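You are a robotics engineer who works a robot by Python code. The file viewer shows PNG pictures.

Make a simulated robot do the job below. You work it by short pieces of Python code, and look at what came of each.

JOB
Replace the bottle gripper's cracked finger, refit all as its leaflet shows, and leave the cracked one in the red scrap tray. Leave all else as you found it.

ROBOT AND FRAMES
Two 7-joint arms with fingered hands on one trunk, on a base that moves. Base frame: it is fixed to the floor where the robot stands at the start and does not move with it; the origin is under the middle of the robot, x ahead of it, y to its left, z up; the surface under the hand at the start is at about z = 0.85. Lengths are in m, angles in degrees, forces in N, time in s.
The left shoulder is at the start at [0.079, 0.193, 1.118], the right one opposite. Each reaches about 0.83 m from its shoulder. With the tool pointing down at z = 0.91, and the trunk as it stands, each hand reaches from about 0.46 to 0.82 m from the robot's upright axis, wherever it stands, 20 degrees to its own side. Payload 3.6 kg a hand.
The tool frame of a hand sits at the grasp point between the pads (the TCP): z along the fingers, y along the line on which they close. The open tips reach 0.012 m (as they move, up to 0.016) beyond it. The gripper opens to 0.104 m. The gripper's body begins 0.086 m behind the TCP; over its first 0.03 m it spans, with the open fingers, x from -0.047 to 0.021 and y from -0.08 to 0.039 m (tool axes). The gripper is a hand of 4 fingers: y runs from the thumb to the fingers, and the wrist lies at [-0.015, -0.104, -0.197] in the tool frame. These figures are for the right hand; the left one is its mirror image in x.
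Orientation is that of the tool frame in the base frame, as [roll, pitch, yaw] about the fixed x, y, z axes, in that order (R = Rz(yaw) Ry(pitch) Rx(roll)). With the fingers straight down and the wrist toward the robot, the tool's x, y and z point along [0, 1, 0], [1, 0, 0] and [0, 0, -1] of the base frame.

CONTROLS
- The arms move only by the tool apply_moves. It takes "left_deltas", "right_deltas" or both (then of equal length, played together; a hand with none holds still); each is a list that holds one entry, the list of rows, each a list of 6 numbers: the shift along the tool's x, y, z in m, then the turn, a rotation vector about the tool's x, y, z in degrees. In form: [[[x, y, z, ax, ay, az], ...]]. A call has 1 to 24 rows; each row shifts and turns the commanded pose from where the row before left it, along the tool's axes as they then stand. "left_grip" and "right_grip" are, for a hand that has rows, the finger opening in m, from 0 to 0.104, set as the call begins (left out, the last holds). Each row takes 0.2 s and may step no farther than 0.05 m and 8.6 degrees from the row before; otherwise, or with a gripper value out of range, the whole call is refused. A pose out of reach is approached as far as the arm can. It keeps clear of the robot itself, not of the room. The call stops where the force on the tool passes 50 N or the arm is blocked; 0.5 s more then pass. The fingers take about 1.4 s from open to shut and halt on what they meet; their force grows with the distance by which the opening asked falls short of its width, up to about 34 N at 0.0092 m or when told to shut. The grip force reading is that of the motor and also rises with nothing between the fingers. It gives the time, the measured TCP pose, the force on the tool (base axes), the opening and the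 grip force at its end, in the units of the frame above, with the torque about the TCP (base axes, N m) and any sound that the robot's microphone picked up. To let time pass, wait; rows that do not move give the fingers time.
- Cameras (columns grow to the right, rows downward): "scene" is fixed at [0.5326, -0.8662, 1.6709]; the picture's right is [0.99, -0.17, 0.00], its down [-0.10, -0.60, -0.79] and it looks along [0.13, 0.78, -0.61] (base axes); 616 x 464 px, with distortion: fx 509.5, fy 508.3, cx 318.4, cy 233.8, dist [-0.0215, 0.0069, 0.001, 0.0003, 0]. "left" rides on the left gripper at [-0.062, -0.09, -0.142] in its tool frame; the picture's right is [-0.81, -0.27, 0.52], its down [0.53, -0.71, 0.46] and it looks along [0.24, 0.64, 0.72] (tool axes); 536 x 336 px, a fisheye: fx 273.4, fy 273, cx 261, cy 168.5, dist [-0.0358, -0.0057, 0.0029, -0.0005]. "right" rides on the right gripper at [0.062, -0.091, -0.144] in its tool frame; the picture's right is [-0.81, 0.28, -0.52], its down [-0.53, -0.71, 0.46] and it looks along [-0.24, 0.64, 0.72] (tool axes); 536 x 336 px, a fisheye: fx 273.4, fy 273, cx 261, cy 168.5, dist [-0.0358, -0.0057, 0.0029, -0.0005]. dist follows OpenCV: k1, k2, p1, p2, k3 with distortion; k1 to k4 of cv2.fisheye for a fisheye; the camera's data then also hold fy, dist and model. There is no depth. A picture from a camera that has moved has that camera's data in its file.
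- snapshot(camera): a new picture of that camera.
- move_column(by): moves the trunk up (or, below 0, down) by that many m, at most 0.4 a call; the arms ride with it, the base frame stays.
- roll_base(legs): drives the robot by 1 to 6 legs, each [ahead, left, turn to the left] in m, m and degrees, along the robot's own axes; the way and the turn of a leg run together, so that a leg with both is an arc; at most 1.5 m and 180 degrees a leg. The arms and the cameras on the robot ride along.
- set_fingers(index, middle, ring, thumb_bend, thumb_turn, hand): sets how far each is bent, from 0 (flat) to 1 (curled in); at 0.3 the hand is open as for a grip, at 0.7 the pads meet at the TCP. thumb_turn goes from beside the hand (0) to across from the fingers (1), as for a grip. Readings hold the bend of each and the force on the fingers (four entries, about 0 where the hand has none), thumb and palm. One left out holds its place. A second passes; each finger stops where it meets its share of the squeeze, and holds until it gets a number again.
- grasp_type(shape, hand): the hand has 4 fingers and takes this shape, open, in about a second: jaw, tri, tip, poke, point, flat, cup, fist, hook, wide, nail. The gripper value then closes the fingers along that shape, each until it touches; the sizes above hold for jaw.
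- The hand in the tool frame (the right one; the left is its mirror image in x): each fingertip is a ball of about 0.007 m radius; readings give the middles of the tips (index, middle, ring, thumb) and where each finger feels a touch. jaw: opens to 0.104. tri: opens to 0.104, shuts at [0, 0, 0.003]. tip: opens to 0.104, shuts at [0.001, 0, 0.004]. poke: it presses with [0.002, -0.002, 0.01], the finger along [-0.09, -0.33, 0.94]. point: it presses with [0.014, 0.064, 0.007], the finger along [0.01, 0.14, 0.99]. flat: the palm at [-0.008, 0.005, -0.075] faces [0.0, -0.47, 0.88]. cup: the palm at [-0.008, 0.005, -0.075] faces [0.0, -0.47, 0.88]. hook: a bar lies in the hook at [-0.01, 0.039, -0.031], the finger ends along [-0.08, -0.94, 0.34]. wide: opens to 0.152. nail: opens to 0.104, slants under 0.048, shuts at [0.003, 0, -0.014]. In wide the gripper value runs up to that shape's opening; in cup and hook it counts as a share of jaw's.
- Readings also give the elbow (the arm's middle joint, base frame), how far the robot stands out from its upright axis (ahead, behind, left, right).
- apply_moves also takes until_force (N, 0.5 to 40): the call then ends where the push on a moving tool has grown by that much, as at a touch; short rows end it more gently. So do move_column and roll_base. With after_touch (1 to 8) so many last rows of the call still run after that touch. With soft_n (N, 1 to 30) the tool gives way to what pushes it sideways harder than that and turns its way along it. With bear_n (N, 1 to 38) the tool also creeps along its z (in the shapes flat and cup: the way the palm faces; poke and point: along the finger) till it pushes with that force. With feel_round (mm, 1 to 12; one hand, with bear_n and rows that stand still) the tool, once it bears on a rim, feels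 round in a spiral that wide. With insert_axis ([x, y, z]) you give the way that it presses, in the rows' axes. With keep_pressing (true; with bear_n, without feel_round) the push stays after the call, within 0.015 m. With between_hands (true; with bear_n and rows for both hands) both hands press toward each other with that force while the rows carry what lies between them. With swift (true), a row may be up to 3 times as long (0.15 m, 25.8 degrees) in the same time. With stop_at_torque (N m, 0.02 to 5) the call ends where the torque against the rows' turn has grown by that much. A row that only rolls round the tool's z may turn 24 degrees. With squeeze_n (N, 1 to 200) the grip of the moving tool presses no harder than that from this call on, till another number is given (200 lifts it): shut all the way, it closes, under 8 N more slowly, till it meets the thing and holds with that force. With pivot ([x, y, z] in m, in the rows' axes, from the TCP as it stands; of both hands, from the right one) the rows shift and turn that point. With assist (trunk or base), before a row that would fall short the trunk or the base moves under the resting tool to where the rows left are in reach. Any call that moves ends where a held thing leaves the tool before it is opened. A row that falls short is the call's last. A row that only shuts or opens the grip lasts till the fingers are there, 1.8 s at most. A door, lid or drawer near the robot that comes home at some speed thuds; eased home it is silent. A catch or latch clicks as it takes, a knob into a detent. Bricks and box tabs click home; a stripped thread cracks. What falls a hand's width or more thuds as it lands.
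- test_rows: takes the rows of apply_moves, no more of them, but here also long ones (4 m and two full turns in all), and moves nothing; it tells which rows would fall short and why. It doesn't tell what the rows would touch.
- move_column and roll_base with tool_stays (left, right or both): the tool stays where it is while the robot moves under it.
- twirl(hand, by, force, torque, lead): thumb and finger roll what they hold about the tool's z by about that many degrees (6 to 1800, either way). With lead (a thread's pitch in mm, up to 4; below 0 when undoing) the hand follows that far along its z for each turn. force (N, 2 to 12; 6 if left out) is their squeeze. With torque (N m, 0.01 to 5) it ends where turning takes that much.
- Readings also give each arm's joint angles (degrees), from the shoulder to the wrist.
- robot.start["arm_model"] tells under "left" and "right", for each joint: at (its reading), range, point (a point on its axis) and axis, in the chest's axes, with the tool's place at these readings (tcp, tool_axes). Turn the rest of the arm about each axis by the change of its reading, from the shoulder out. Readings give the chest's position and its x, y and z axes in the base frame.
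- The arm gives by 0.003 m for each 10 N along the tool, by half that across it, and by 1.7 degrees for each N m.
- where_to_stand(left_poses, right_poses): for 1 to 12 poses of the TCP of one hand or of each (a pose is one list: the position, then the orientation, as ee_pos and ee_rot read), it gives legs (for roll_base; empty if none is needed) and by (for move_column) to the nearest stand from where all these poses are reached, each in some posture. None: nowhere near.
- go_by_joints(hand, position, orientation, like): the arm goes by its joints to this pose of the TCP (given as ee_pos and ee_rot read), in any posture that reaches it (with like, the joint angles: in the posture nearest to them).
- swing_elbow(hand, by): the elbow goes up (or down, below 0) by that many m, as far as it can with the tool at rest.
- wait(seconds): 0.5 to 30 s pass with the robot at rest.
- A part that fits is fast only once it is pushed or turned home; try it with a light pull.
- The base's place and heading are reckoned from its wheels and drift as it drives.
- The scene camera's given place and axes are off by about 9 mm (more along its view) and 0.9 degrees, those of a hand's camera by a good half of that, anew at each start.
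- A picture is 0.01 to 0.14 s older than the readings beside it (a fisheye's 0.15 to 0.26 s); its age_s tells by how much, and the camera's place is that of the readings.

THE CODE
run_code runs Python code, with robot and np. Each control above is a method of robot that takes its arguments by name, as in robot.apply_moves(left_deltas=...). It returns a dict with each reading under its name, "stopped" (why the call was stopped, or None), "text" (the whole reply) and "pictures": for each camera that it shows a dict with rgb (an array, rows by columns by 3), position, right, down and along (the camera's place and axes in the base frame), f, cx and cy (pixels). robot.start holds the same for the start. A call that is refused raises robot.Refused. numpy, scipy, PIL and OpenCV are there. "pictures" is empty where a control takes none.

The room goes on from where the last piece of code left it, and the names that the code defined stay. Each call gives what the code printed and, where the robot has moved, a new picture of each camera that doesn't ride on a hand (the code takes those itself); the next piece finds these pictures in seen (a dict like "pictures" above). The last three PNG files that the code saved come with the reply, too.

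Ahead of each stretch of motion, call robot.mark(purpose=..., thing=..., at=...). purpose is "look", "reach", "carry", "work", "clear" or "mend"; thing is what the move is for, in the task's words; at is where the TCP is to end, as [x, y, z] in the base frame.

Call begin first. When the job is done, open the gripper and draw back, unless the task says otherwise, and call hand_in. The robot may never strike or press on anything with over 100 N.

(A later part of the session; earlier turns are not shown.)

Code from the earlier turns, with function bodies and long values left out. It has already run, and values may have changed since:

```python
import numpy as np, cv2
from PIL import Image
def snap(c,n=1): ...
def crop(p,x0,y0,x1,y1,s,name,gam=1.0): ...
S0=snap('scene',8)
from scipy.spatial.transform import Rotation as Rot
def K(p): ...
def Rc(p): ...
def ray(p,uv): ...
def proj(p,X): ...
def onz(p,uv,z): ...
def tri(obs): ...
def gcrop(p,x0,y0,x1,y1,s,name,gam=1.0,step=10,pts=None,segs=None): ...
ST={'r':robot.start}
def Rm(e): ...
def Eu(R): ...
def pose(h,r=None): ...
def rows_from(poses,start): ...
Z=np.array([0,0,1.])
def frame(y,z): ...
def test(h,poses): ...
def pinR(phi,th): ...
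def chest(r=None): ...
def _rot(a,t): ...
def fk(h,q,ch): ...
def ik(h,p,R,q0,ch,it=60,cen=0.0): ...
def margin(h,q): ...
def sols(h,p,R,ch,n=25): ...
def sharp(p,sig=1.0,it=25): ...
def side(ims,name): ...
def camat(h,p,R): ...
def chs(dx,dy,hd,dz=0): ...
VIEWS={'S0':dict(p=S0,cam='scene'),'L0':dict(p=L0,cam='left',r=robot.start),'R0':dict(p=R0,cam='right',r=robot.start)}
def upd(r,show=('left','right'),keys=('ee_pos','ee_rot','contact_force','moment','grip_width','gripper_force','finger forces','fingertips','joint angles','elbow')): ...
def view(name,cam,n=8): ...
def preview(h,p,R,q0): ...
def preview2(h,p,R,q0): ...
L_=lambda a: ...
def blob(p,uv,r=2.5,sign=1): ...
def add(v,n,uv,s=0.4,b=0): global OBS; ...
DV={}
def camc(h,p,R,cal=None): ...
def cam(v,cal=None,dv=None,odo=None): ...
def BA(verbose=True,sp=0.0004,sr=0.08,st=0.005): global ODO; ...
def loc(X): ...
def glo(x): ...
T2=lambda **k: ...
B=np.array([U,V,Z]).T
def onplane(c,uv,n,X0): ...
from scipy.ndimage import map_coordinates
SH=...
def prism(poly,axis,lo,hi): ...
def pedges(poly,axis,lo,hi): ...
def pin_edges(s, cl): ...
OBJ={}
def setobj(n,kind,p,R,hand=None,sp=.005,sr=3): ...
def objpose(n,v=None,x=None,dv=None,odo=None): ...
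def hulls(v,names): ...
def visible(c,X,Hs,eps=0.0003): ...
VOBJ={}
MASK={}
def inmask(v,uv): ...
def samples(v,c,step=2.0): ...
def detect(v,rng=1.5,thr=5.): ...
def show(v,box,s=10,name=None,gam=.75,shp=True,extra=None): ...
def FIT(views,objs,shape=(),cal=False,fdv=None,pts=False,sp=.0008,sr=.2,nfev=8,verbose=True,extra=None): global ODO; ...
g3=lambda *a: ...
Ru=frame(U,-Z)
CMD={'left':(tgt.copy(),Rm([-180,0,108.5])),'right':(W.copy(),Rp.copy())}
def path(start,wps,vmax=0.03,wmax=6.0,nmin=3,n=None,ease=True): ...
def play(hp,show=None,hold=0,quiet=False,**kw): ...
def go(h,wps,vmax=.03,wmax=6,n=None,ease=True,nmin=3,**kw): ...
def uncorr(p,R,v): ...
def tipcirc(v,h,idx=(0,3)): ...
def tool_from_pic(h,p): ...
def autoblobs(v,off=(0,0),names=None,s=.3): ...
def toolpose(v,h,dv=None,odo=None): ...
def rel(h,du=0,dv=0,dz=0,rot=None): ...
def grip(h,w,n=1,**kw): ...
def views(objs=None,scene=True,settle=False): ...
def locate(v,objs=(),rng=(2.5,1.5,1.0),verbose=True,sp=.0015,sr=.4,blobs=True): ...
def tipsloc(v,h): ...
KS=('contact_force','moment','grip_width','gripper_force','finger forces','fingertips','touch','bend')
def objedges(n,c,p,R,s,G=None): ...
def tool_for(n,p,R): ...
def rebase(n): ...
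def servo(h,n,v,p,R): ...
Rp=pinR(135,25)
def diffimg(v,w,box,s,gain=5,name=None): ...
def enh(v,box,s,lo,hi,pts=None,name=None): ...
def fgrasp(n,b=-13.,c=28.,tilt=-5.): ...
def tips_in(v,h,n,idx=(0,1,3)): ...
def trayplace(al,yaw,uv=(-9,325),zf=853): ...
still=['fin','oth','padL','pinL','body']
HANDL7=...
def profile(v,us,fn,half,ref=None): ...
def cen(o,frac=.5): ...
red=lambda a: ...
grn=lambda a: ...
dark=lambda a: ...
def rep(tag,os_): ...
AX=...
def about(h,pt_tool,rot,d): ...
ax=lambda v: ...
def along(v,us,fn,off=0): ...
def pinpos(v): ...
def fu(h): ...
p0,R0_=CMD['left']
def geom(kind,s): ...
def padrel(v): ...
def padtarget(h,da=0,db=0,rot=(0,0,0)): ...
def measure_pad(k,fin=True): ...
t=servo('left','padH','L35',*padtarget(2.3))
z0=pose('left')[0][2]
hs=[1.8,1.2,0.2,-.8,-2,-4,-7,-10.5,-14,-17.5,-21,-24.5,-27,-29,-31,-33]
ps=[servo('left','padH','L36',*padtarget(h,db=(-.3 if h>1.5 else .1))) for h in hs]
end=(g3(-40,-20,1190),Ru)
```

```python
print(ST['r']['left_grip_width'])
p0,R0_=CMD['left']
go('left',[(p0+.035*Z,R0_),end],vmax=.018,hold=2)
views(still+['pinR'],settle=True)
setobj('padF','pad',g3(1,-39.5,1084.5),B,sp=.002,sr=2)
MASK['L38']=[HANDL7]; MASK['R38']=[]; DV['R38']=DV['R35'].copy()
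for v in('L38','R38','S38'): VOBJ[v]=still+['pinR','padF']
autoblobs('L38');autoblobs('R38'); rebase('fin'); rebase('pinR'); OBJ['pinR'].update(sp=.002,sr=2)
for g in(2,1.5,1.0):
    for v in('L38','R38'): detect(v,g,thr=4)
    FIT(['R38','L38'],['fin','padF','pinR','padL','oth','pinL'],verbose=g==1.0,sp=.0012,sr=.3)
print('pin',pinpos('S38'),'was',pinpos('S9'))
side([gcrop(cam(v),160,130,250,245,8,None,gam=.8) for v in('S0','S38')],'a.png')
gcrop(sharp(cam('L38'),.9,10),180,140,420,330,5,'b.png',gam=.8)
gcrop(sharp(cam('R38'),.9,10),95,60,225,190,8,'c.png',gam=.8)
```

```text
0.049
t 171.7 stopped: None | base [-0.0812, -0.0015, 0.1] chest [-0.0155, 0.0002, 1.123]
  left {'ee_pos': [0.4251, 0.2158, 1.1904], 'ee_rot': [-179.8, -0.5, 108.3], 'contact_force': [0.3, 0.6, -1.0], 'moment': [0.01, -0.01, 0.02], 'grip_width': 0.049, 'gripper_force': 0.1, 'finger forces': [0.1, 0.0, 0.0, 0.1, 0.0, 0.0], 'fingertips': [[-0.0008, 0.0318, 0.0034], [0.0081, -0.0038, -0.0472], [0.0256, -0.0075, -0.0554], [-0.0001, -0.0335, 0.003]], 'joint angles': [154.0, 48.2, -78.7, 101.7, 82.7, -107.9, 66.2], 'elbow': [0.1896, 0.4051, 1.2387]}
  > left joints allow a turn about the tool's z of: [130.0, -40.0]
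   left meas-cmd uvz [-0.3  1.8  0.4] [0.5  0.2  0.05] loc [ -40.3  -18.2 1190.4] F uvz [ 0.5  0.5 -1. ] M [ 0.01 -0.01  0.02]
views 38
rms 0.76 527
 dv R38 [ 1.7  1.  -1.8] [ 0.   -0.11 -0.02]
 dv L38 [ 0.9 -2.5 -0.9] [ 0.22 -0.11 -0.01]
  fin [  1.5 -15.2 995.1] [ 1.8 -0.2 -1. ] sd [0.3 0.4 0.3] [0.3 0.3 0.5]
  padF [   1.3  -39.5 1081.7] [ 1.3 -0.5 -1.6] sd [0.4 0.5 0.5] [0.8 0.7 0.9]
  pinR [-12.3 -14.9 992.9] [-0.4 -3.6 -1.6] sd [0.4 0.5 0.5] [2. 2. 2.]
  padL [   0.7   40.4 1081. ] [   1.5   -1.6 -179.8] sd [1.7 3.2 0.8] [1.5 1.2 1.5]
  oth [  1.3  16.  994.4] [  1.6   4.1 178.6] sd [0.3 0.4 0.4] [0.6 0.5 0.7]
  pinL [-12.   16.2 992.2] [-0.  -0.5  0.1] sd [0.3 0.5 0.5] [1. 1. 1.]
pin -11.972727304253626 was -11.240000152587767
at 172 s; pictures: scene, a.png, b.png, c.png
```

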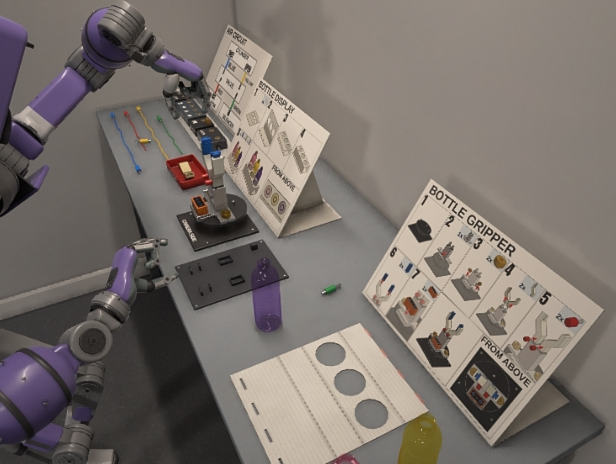

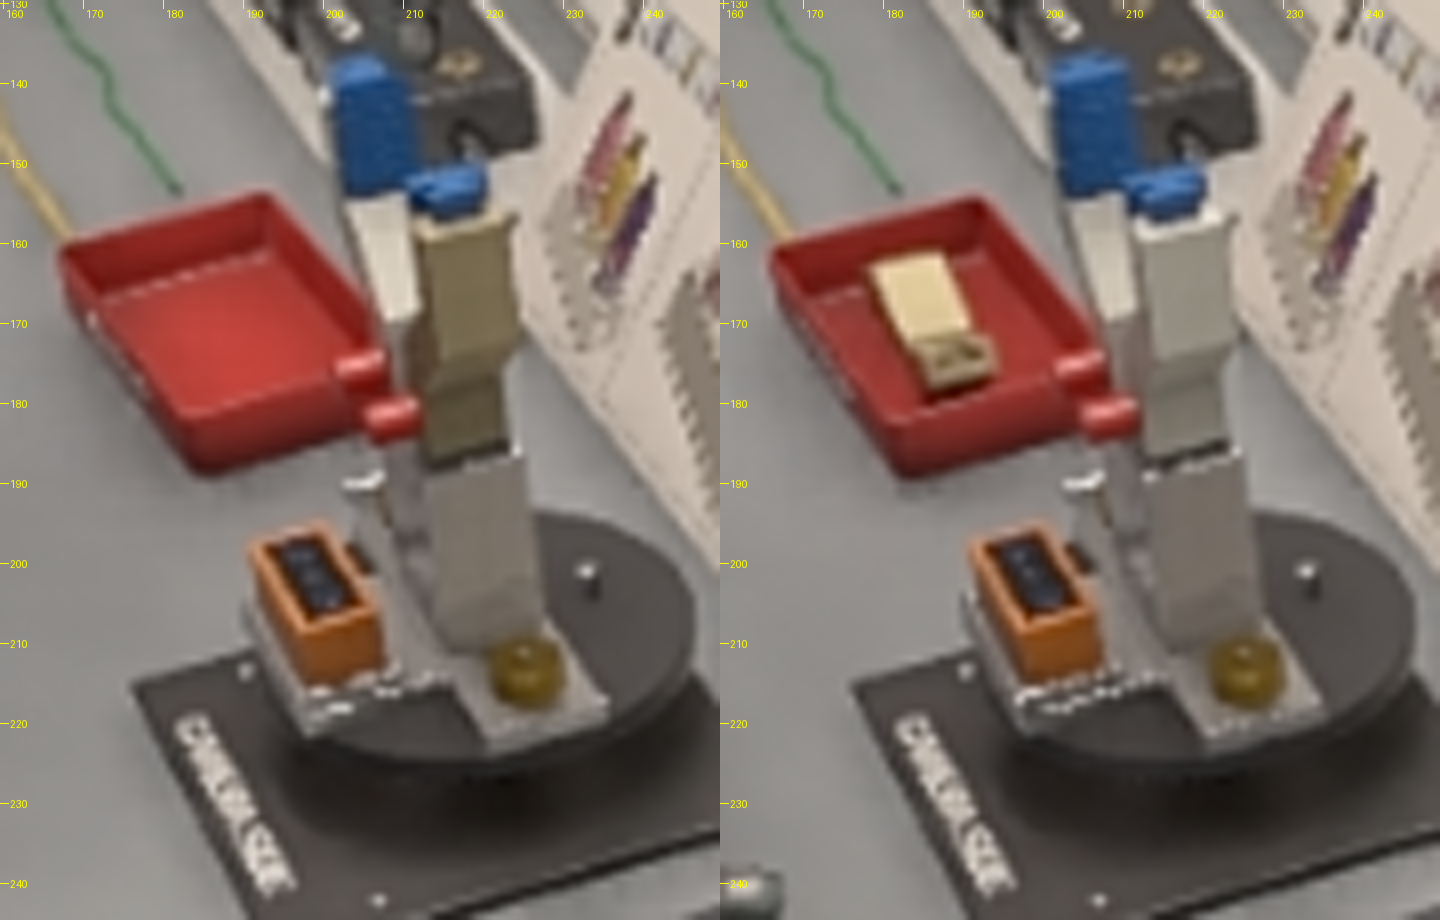

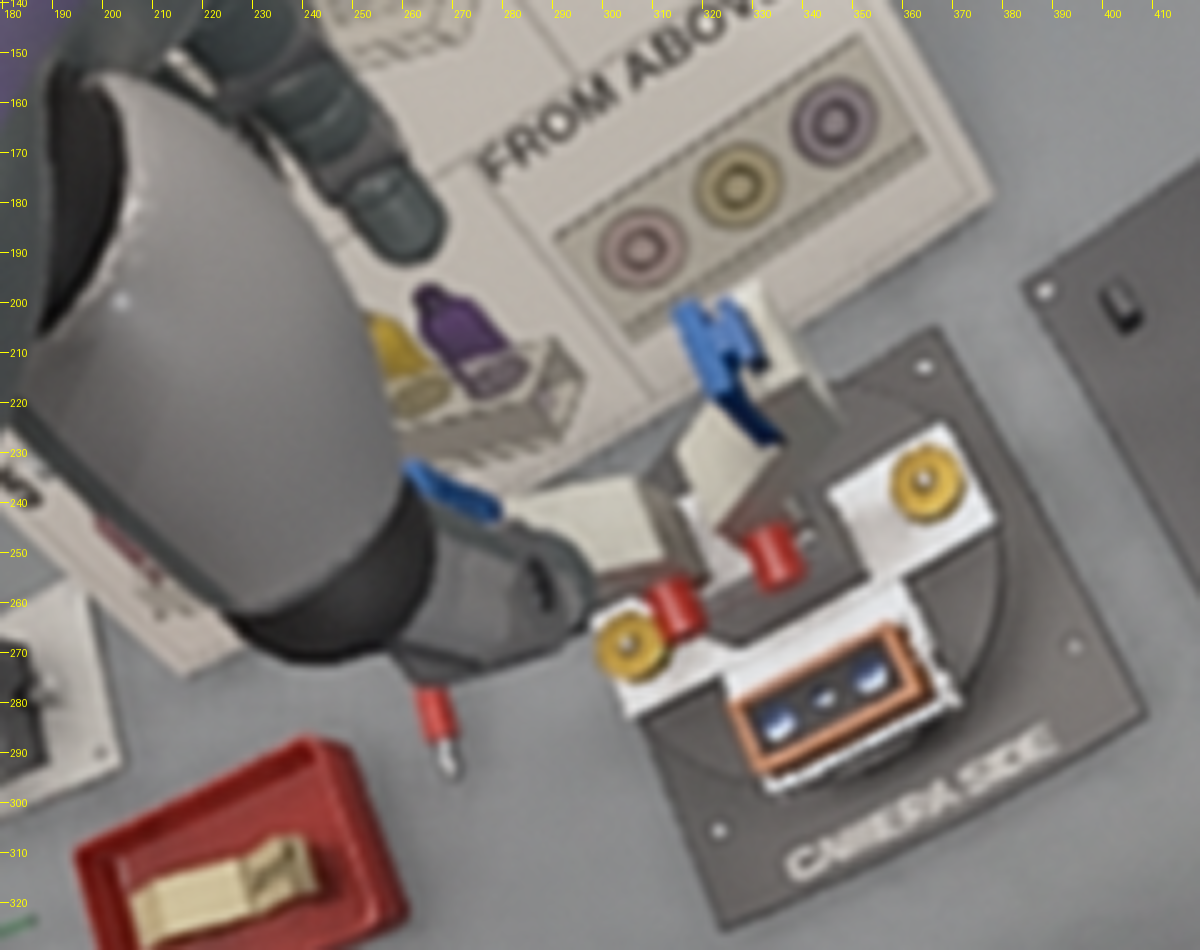

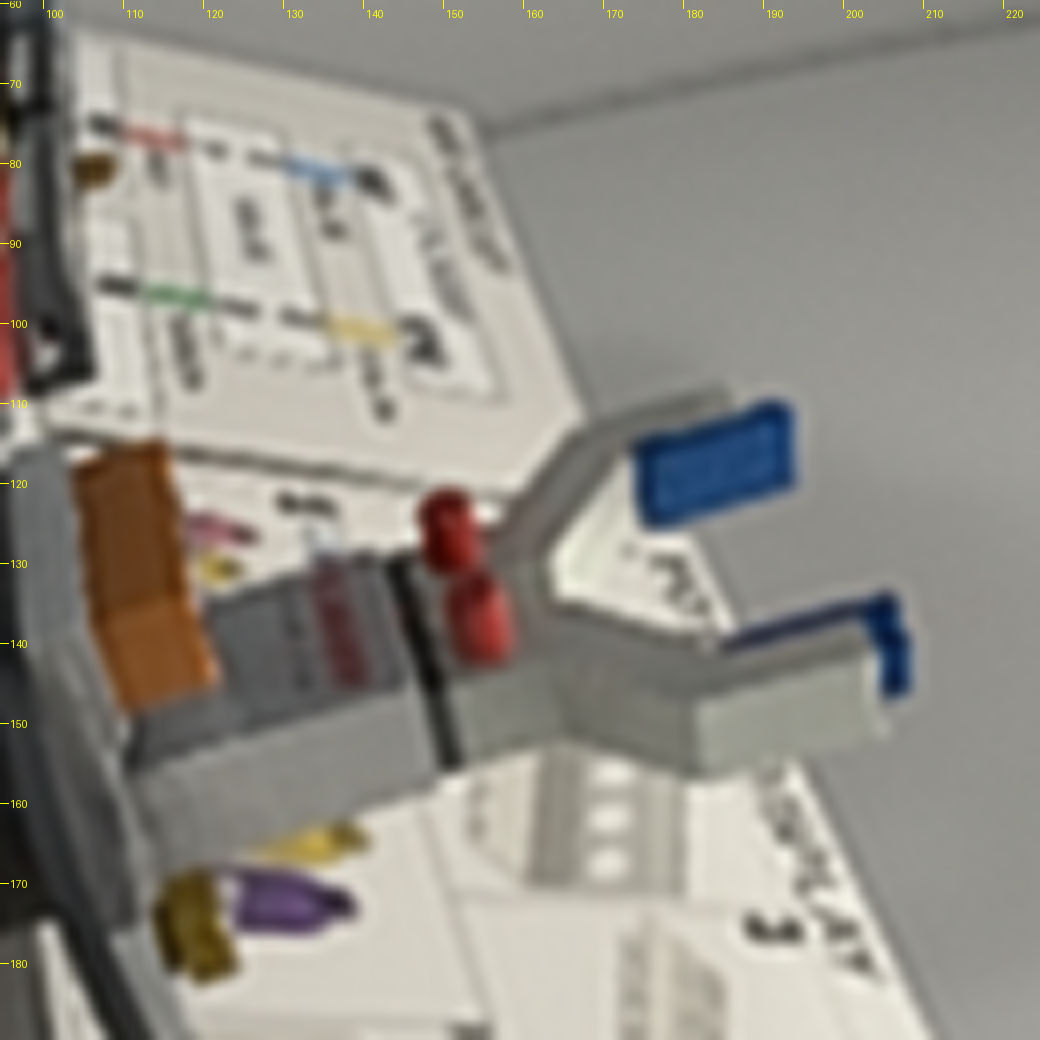

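```python
def pinend(v):
    uu=np.arange(-34,-20,.1); c=cam(v); out=[]
    P_=proj(c,[AX(u)+Z*.0031 for u in uu]); y=map_coordinates(c['f32'][...,1],[P_[:,1],P_[:,0]],order=3); th=(y[:15].mean()+y.max())/2
    return float(uu[np.argmax(y>th)])
for v in('S0','S1','S2','S7','S8','S9','S29','S32','S35','S36','S37','S38'): print(v,VIEWS[v].get('r',{}).get('time'),round(pinpos(v),2),round(pinend(v),2))
ST['r']=robot.wait(seconds=4); view('S39','scene',10); print('S39',ST['r']['time'],round(pinpos('S39'),2),round(pinend('S39'),2))
side([gcrop(cam(v),198,170,218,190,22,None,gam=.8) for v in('S0','S32','S39')],'a.png')
d=np.abs(VIEWS['S39']['p']['f32']-S0['f32']).max(2); Image.fromarray(np.clip(d*4,0,255).astype(np.uint8)).resize((1232,928)).save('b.png')
```

```text
S0 None -10.71 -26.9
S1 3.2 -10.63 -26.9
S2 9.4 -10.79 -26.9
S7 23.6 -10.75 -27.2
S8 26.8 -10.71 -27.3
S9 33.3 -11.24 -27.1
S29 120.6 -10.8 -26.7
S32 144.7 -11.52 -27.2
S35 159.5 -11.77 -27.2
S36 160.8 -11.75 -27.2
S37 165.3 -12.84 -27.5
S38 172.2 -11.97 -27.9
S39 176.2 -11.95 -28.0
at 176 s; pictures: scene, a.png, b.png
```

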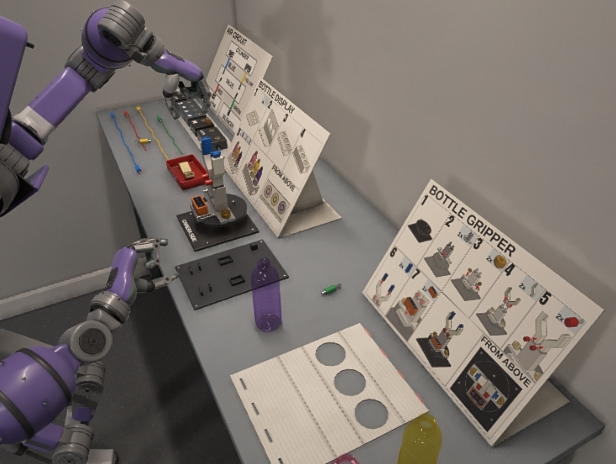

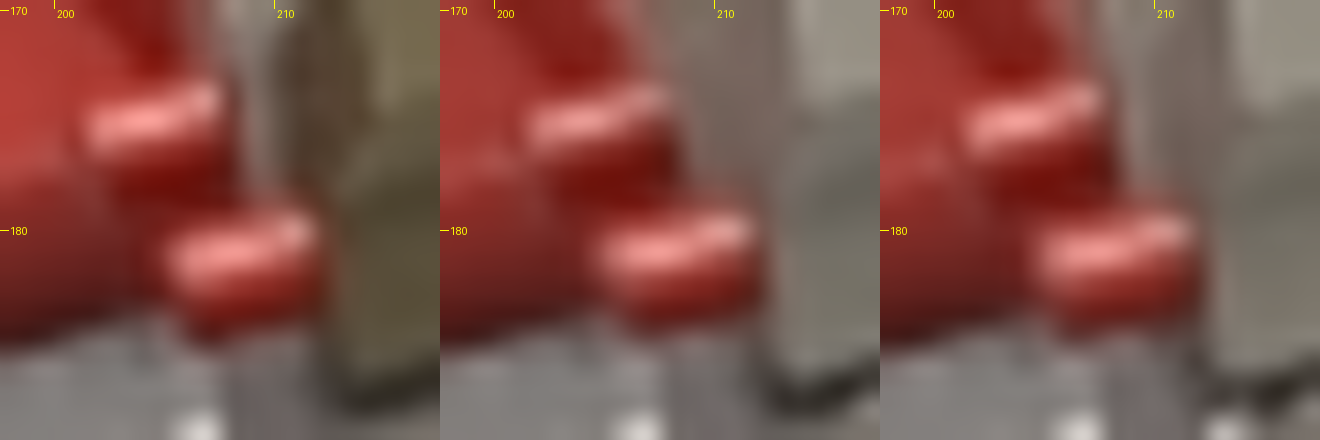

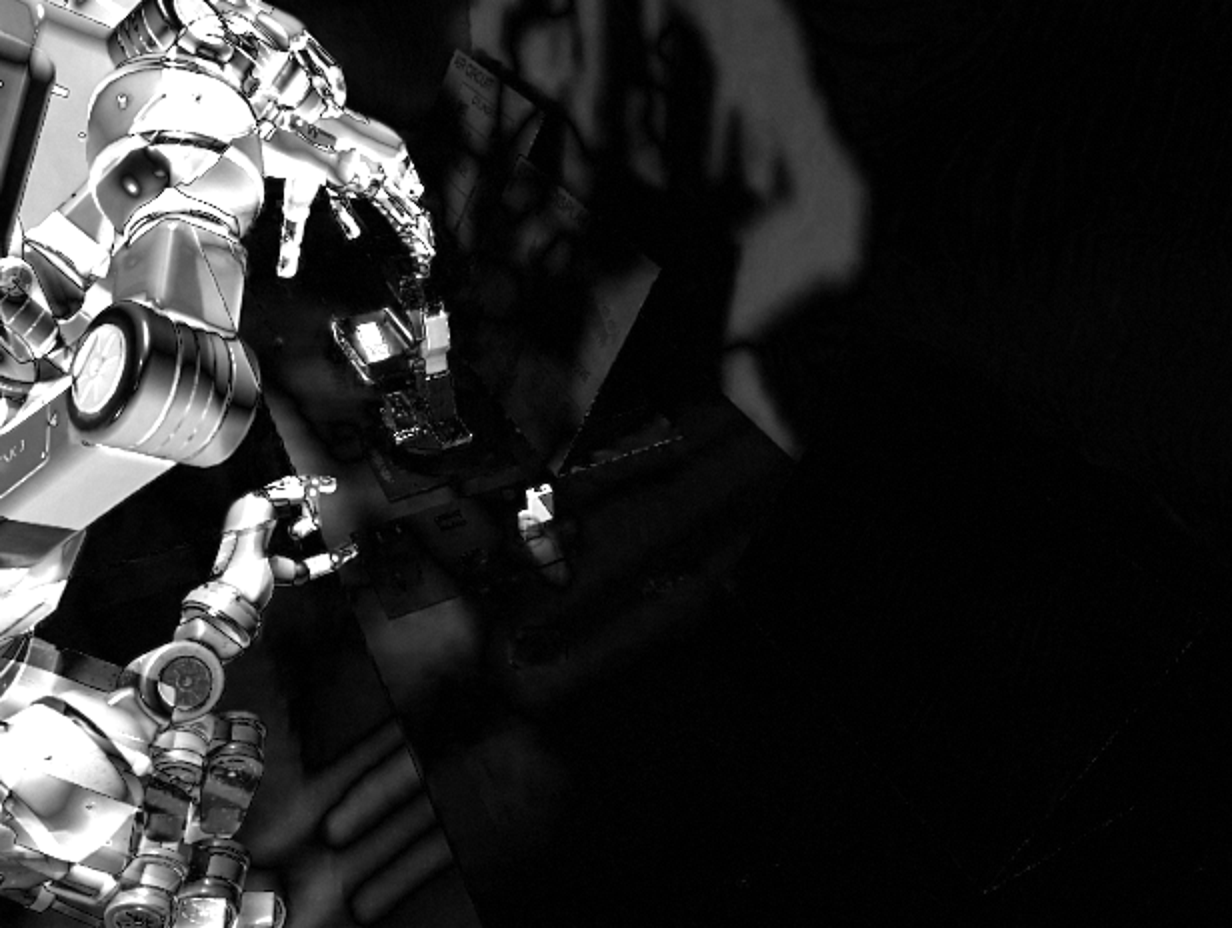

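```python
print(CMD['right']); print(pose('right')); print(Rp)
print(loc(pose('right')[0]))
print(ST['r'].keys())
```

```text
(array([ 0.37, -0.1 ,  1.03]), array([[-0.6021, -0.2214,  0.7671],
       [ 0.4763,  0.6715,  0.5676],
       [-0.6409,  0.7071, -0.2988]]))
(array([ 0.3704, -0.0978,  1.0286]), array([[-0.6011, -0.2243,  0.767 ],
       [ 0.473 ,  0.6737,  0.5677],
       [-0.6441,  0.7041, -0.2989]]))
[[-0.6021 -0.2214  0.7671]
 [ 0.4763  0.6715  0.5676]
 [-0.6409  0.7071 -0.2988]]
[-0.1904 -0.2989  1.0286]
dict_keys(['stopped', 'text', 'time', 'left_ee_pos', 'left_ee_rot', 'left_contact_force', 'left_mean force', 'left_moment', 'left_grip_width', 'left_gripper_force', 'left_shape', 'left_bend', 'left_finger forces', 'left_fingertips', 'left_joint angles', 'left_elbow', 'right_ee_pos', 'right_ee_rot', 'right_contact_force', 'right_mean force', 'right_moment', 'right_grip_width', 'right_gripper_force', 'right_shape', 'right_bend', 'right_finger forces', 'right_fingertips', 'right_joint angles', 'right_elbow', 'trunk travel left (down, up)', 'robot x, y, heading', 'stands out', 'chest position', 'chest axes', 'pictures'])
at 176 s; pictures: none, as the robot has not moved
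```

```python
from PIL import Image
R=Rp
pre=g3(-42,-15.3-1.5,994.1)-R@np.array([.001,.018,.004])
print(loc(pre)*1e3, (R.T@B).round(2))
wp1=pre+B@np.array([-40,-40,3])*1e-3
wp2=pre+B@np.array([-12,-3,0])*1e-3
ps=path(CMD['right'],[(wp1,R),(wp2,R),(pre,R)],vmax=.026)
print(len(ps)); 
for p,_ in ps: print((loc(p)*1e3).round(1))
print(robot.test_rows(right_deltas=[rows_from(ps,CMD['right'])])['text'][:400])
p=view('S40','scene'); print(pinpos('S40'),pinend('S40'))
Image.fromarray(p['rgb'].astype(np.uint8)).resize((1232,928)).save('s40.png')
p=view('L40','left'); Image.fromarray(p['rgb'].astype(np.uint8)).resize((1072,672)).save('l40.png')
```

```text
[-45.2026 -31.3641 983.2083] [[-0.42  0.64 -0.64]
 [-0.    0.71  0.71]
 [ 0.91  0.3  -0.3 ]]
17
[-189.8 -295.9 1028.7]
[-185.7 -283.9 1025.5]
[-178.9 -265.1 1020.7]
[-170.8 -244.5 1015.7]
[-162.3 -224.1 1011. ]
[-153.5 -204.  1006.7]
[-144.3 -184.1 1002.8]
[-134.8 -164.5  999.1]
[-125.  -145.   995.8]
[-114.9 -125.7  992.9]
[-104.7 -106.5  990.2]
[-94.2 -87.5 987.9]
[-83.6 -68.5 985.9]
[-71.  -48.6 984. ]
[-58.9 -35.6 983.2]
[-49.2 -31.9 983.2]
[-45.2 -31.4 983.2]
every row is in reach
right fingertips at the last pose, as now bent (base frame): [[0.42, 0.227, 1.003], [0.394, 0.169, 0.999], [0.398, 0.155, 1.009], [0.433, 0.182, 0.958]]
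-11.958333359824156 -27.899999999999913
at 176 s; pictures: scene, s40.png, l40.png
```

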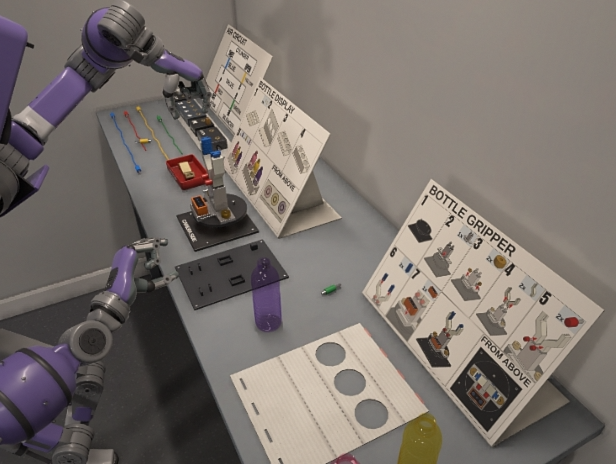

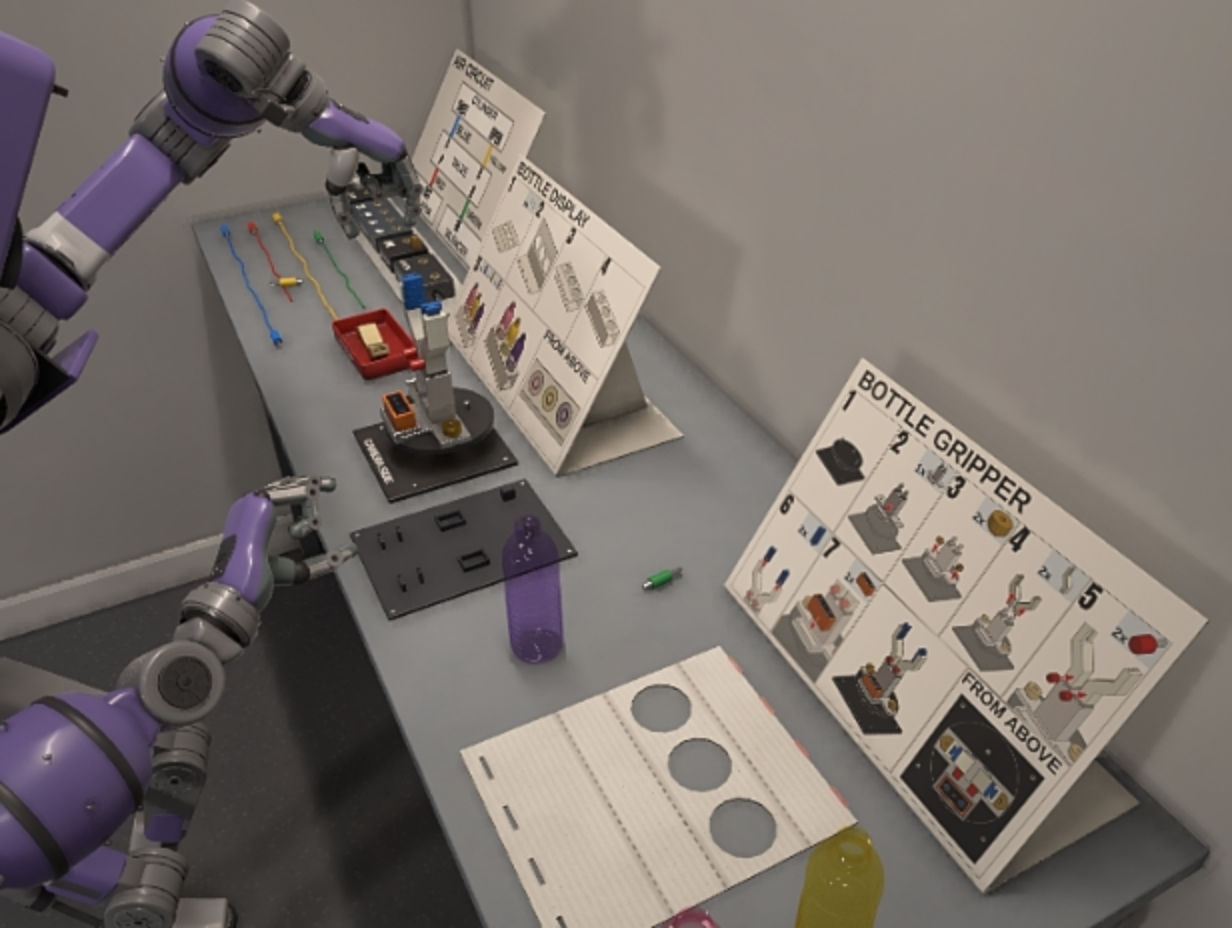

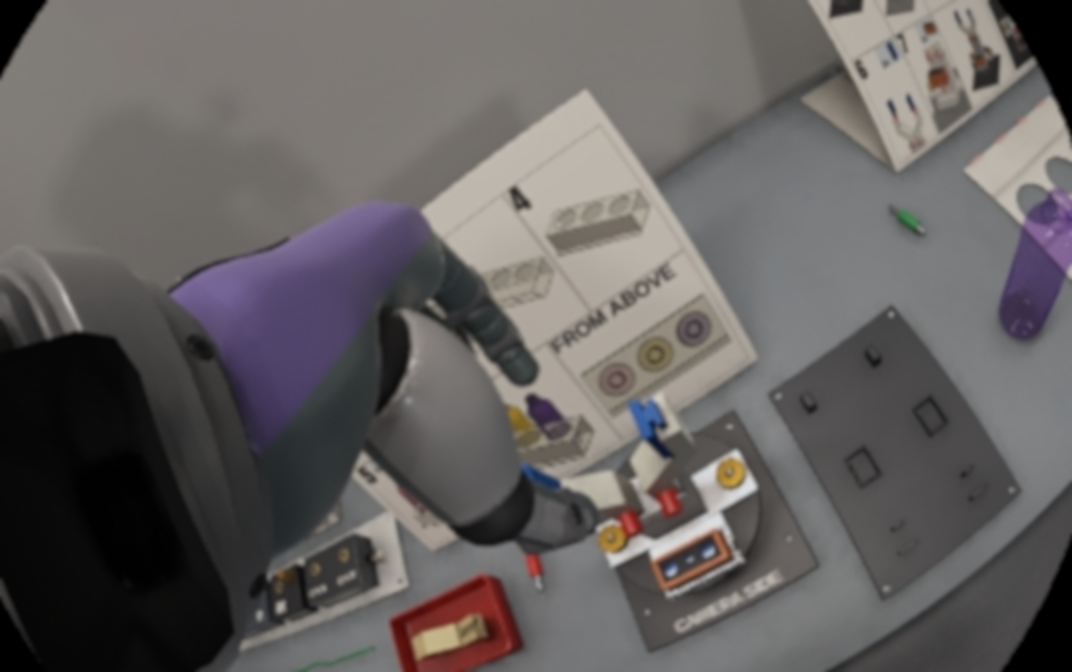

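```python
robot.mark(purpose='reach',thing='pin of the new finger',at=L_(pre))
r=play({'right':ps},hold=2,right_grip=0.022)
print(r['stopped'], r['right_fingertips'], r.get('right_touch'))
try: print(tipsloc('right'))
except Exception as e: print(e)
p=view('S41','scene'); 
a=Image.fromarray(p['rgb'].astype(np.uint8)).crop((160,130,260,230)).resize((800,800),Image.BICUBIC); a.save('s41.png')
p=view('L41','left'); Image.fromarray(p['rgb'].astype(np.uint8)).crop((280,190,420,330)).resize((840,840),Image.BICUBIC).save('l41.png')
p=view('R41','right'); Image.fromarray(p['rgb'].astype(np.uint8)).resize((1072,672),Image.BICUBIC).save('r41.png')
```

```text
t 180.1 stopped: None | base [-0.0812, -0.0015, 0.1] chest [-0.0155, 0.0002, 1.123]
  right {'ee_pos': [0.4242, 0.202, 0.9819], 'ee_rot': [112.9, 40.0, 141.7], 'contact_force': [0.0, -0.4, -0.4], 'moment': [-0.01, 0.01, -0.01], 'grip_width': 0.0191, 'gripper_force': 0.0, 'finger forces': [0.0, 0.0, 0.0, 0.0, 0.0, 0.0], 'fingertips': [[0.0, 0.0177, 0.0041], [-0.0088, -0.0032, -0.0478], [-0.0255, -0.0067, -0.0555], [-0.0001, -0.0187, 0.0025]], 'joint angles': [67.9, 12.0, -57.4, 110.4, 9.3, -17.6, -12.5], 'elbow': [0.1958, -0.2314, 0.8702]}
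  > right joints allow a turn about the tool's z of: [40.0, -100.0]
   right meas-cmd uvz [-0.2  0.4 -1.3] [-0.12 -0.09  0.05] loc [-45.4 -31.  981.9] F uvz [-0.1 -0.4 -0.4] M [-0.01  0.01 -0.01]
None [[0.0, 0.0177, 0.0041], [-0.0088, -0.0032, -0.0478], [-0.0255, -0.0067, -0.0555], [-0.0001, -0.0187, 0.0025]] None
tipsloc() missing 1 required positional argument: 'h'
at 180 s; pictures: scene, s41.png, l41.png, r41.png
```

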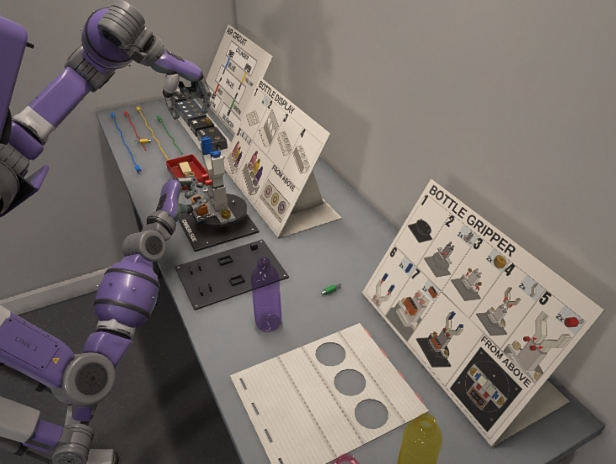

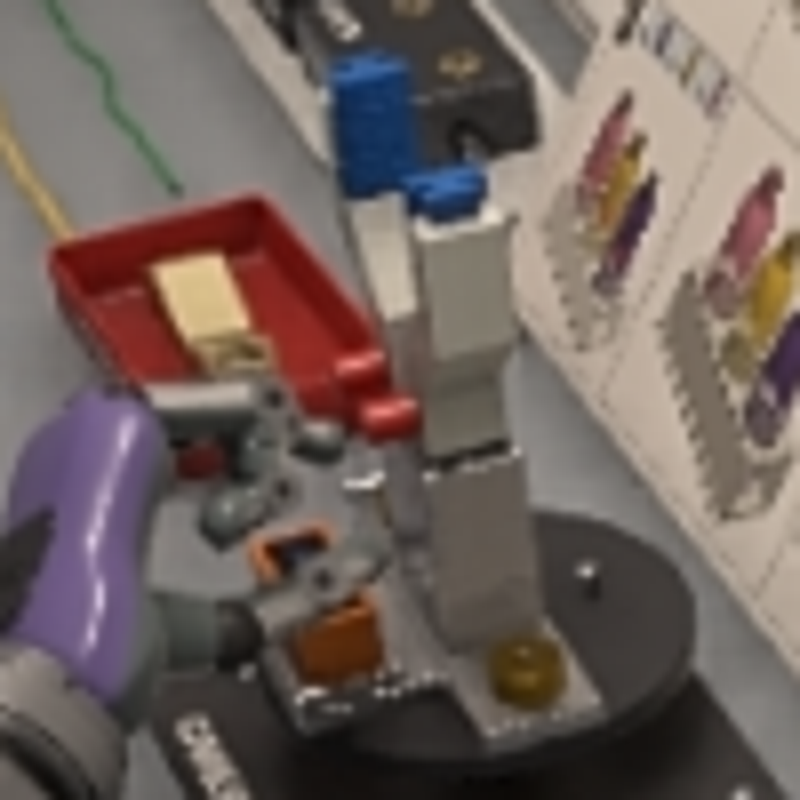

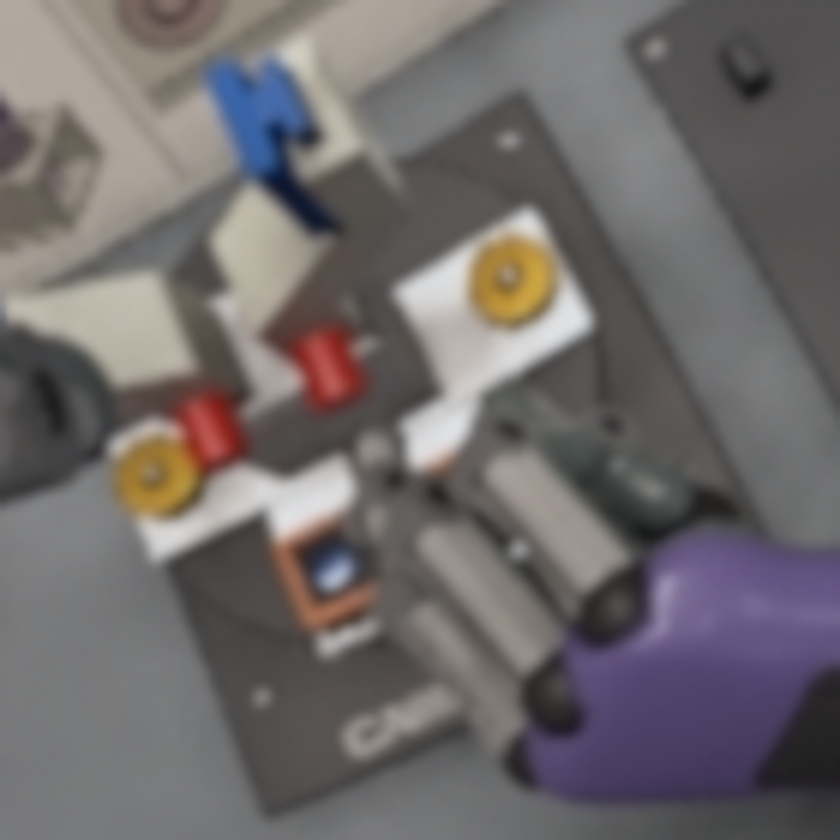

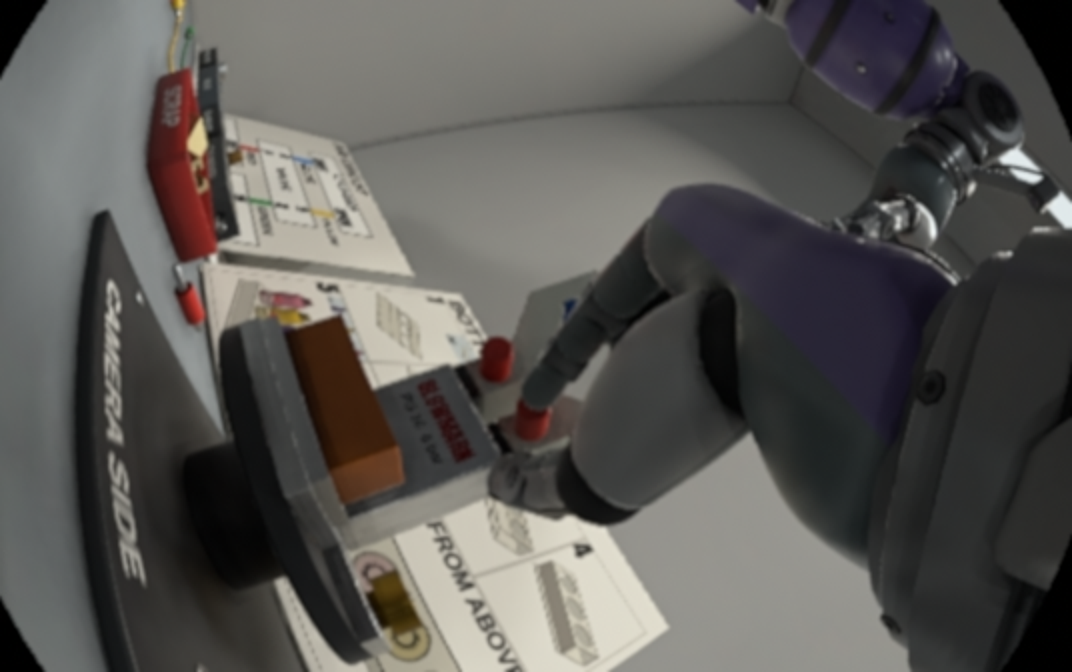

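```python
p0=rel('right',2.5,1.7,.9); pe=rel('right',13,1.7,.9)
robot.mark(purpose='work',thing='pin of the new finger',at=L_(rel('right',7,1.7,.9)[0]))
pp=[rel('right',1.2,1.0,.5),p0]+[rel('right',u,1.7,.9) for u in np.arange(3.5,13.1,1.0)]
r=play({'right':pp},until_force=7)
print(r['stopped'], r.get('right_touch'), r['right_finger forces'], r['right_fingertips'])
print([l for l in r['text'].split('\n') if 'sound' in l.lower() or 'click' in l.lower()])
p=view('S42','scene'); print(pinpos('S42'))
a=Image.fromarray(p['rgb'].astype(np.uint8)).crop((160,130,260,230)).resize((800,800),Image.BICUBIC); a.save('s42.png')
p=view('L42','left'); Image.fromarray(p['rgb'].astype(np.uint8)).crop((280,190,420,330)).resize((840,840),Image.BICUBIC).save('l42.png')
```

```text
t 183.1 stopped: stopped in row 12 (right hand): the force on the tool changed by as much as was asked; the commanded pose now lies on the row's line, as far along as the tool got | base [-0.0812, -0.0015, 0.1] chest [-0.0159, 0.0001, 1.123]
  right {'ee_pos': [0.4287, 0.2075, 0.9823], 'ee_rot': [112.8, 40.0, 141.8], 'contact_force': [-2.0, -1.2, 0.4], 'moment': [0.07, -0.06, 0.08], 'grip_width': 0.0229, 'gripper_force': 0.0, 'finger forces': [3.4, 0.0, 0.0, 0.0, 0.0, 0.0], 'fingertips': [[0.0, 0.0177, 0.0041], [-0.0088, -0.0032, -0.0478], [-0.0255, -0.0067, -0.0555], [-0.0001, -0.0187, 0.0025]], 'joint angles': [69.1, 11.3, -57.7, 108.4, 9.8, -16.8, -12.4], 'elbow': [0.2041, -0.2299, 0.8707]}
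  > right joints allow a turn about the tool's z of: [40.0, -100.0]
  > stopped in row 12 (right hand): the force on the tool changed by as much as was asked; the commanded pose now lies on the row's line, as far along as the tool got
   right meas-cmd uvz [-6.7  2.5 -1.8] [-0.07 -0.15  0.22] loc [-39.4 -27.2 982.3] F uvz [-2.3 -0.5  0.4] M [ 0.05 -0.08  0.08]
stopped in row 12 (right hand): the force on the tool changed by as much as was asked; the commanded pose now lies on the row's line, as far along as the tool got [[-0.0061, 0.0193, 0.0112], None, None, None] [3.4, 0.0, 0.0, 0.0, 0.0, 0.0] [[0.0, 0.0177, 0.0041], [-0.0088, -0.0032, -0.0478], [-0.0255, -0.0067, -0.0555], [-0.0001, -0.0187, 0.0025]]
[]
-9.891666772630606
at 184 s; pictures: scene, s42.png, l42.png
```

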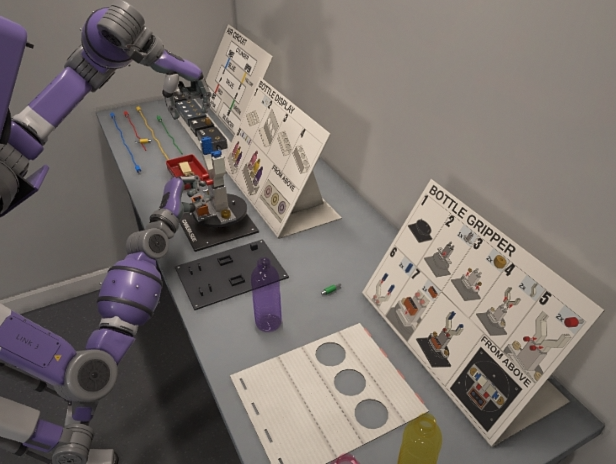

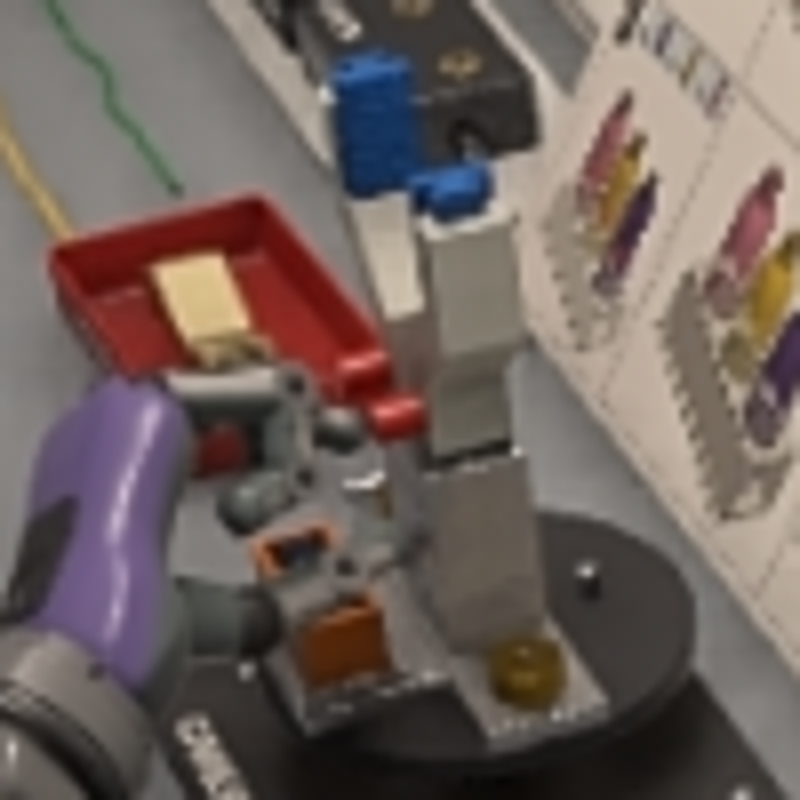

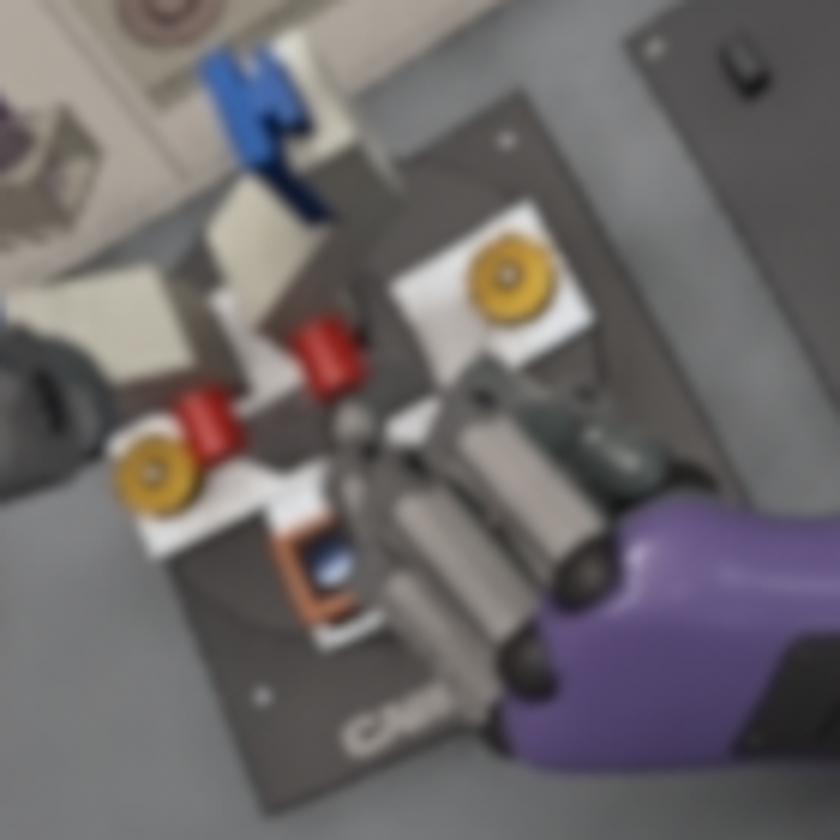

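```python
CMD['right']=(pose('right')[0],Rp)
a=rel('right',-14,0,1); b=rel('right',-45,-25,8); c=rel('right',-130,-170,35)
robot.mark(purpose='clear',thing='pin of the new finger',at=L_(c[0]))
pp=path(CMD['right'],[a,b,c],vmax=.022)
for q,_ in pp: print((loc(q)*1e3).round(1),end=' ')
k=next(i for i,(q,_) in enumerate(pp) if loc(q)[0]*1e3<-75)+1
r=play({'right':pp[:k]},quiet=True)
print(r['stopped'])
if not r['stopped']: r=play({'right':pp[k:]},hold=2,right_grip=0.05)
p=view('S43','scene'); print(pinpos('S43'),pinend('S43'))
a=Image.fromarray(p['rgb'].astype(np.uint8)).crop((160,130,260,230)).resize((800,800),Image.BICUBIC); a.save('s43.png')
p=view('L43','left'); Image.fromarray(p['rgb'].astype(np.uint8)).crop((280,190,420,330)).resize((840,840),Image.BICUBIC).save('l43.png')
p=view('R43','right'); Image.fromarray(p['rgb'].astype(np.uint8)).resize((1072,672),Image.BICUBIC).save('r43.png')
```

```text
[-44.4 -26.7 982.6] [-55.1 -27.6 983.5] [-70.  -36.8 986.4] [-84.3 -51.9 990.2] [-96.  -66.8 993.6] [-107.5  -82.   996.9] [-118.8  -97.8 1000.2] [-129.6 -114.1 1003.4] [-139.8 -131.1 1006.6] [-149.4 -148.9 1009.7] [-158.1 -167.5 1012.8] [-164.7 -183.7 1015.3] [-168.3 -193.8 1016.8] [-169.4 -197.2 1017.3] None
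t 188.1 stopped: None | base [-0.0812, -0.0015, 0.1] chest [-0.0155, 0.0003, 1.123]
  right {'ee_pos': [0.3604, 0.005, 1.0168], 'ee_rot': [113.0, 40.0, 141.8], 'contact_force': [-0.2, 0.5, -1.0], 'moment': [0.01, -0.02, 0.01], 'grip_width': 0.0482, 'gripper_force': 0.2, 'finger forces': [0.0, 0.0, 0.0, 0.0, 0.0, 0.0], 'fingertips': [[0.0008, 0.0316, 0.0044], [-0.0088, -0.0032, -0.0478], [-0.0255, -0.0067, -0.0555], [-0.0001, -0.0336, 0.003]], 'joint angles': [57.6, 53.2, -42.6, 140.0, 21.3, -8.9, -3.7], 'elbow': [0.109, -0.4317, 0.9416]}
  > right joints allow a turn about the tool's z of: [40.0, -70.0]
   right meas-cmd uvz [ 1.7 -0.9 -0.5] [-0.16 -0.02  0.09] loc [-167.7 -198.1 1016.8] F uvz [-0.   0.5 -1. ] M [ 0.   -0.02  0.01]
-10.2090907829849 -26.599999999999895
at 188 s; pictures: scene, s43.png, l43.png, r43.png
```

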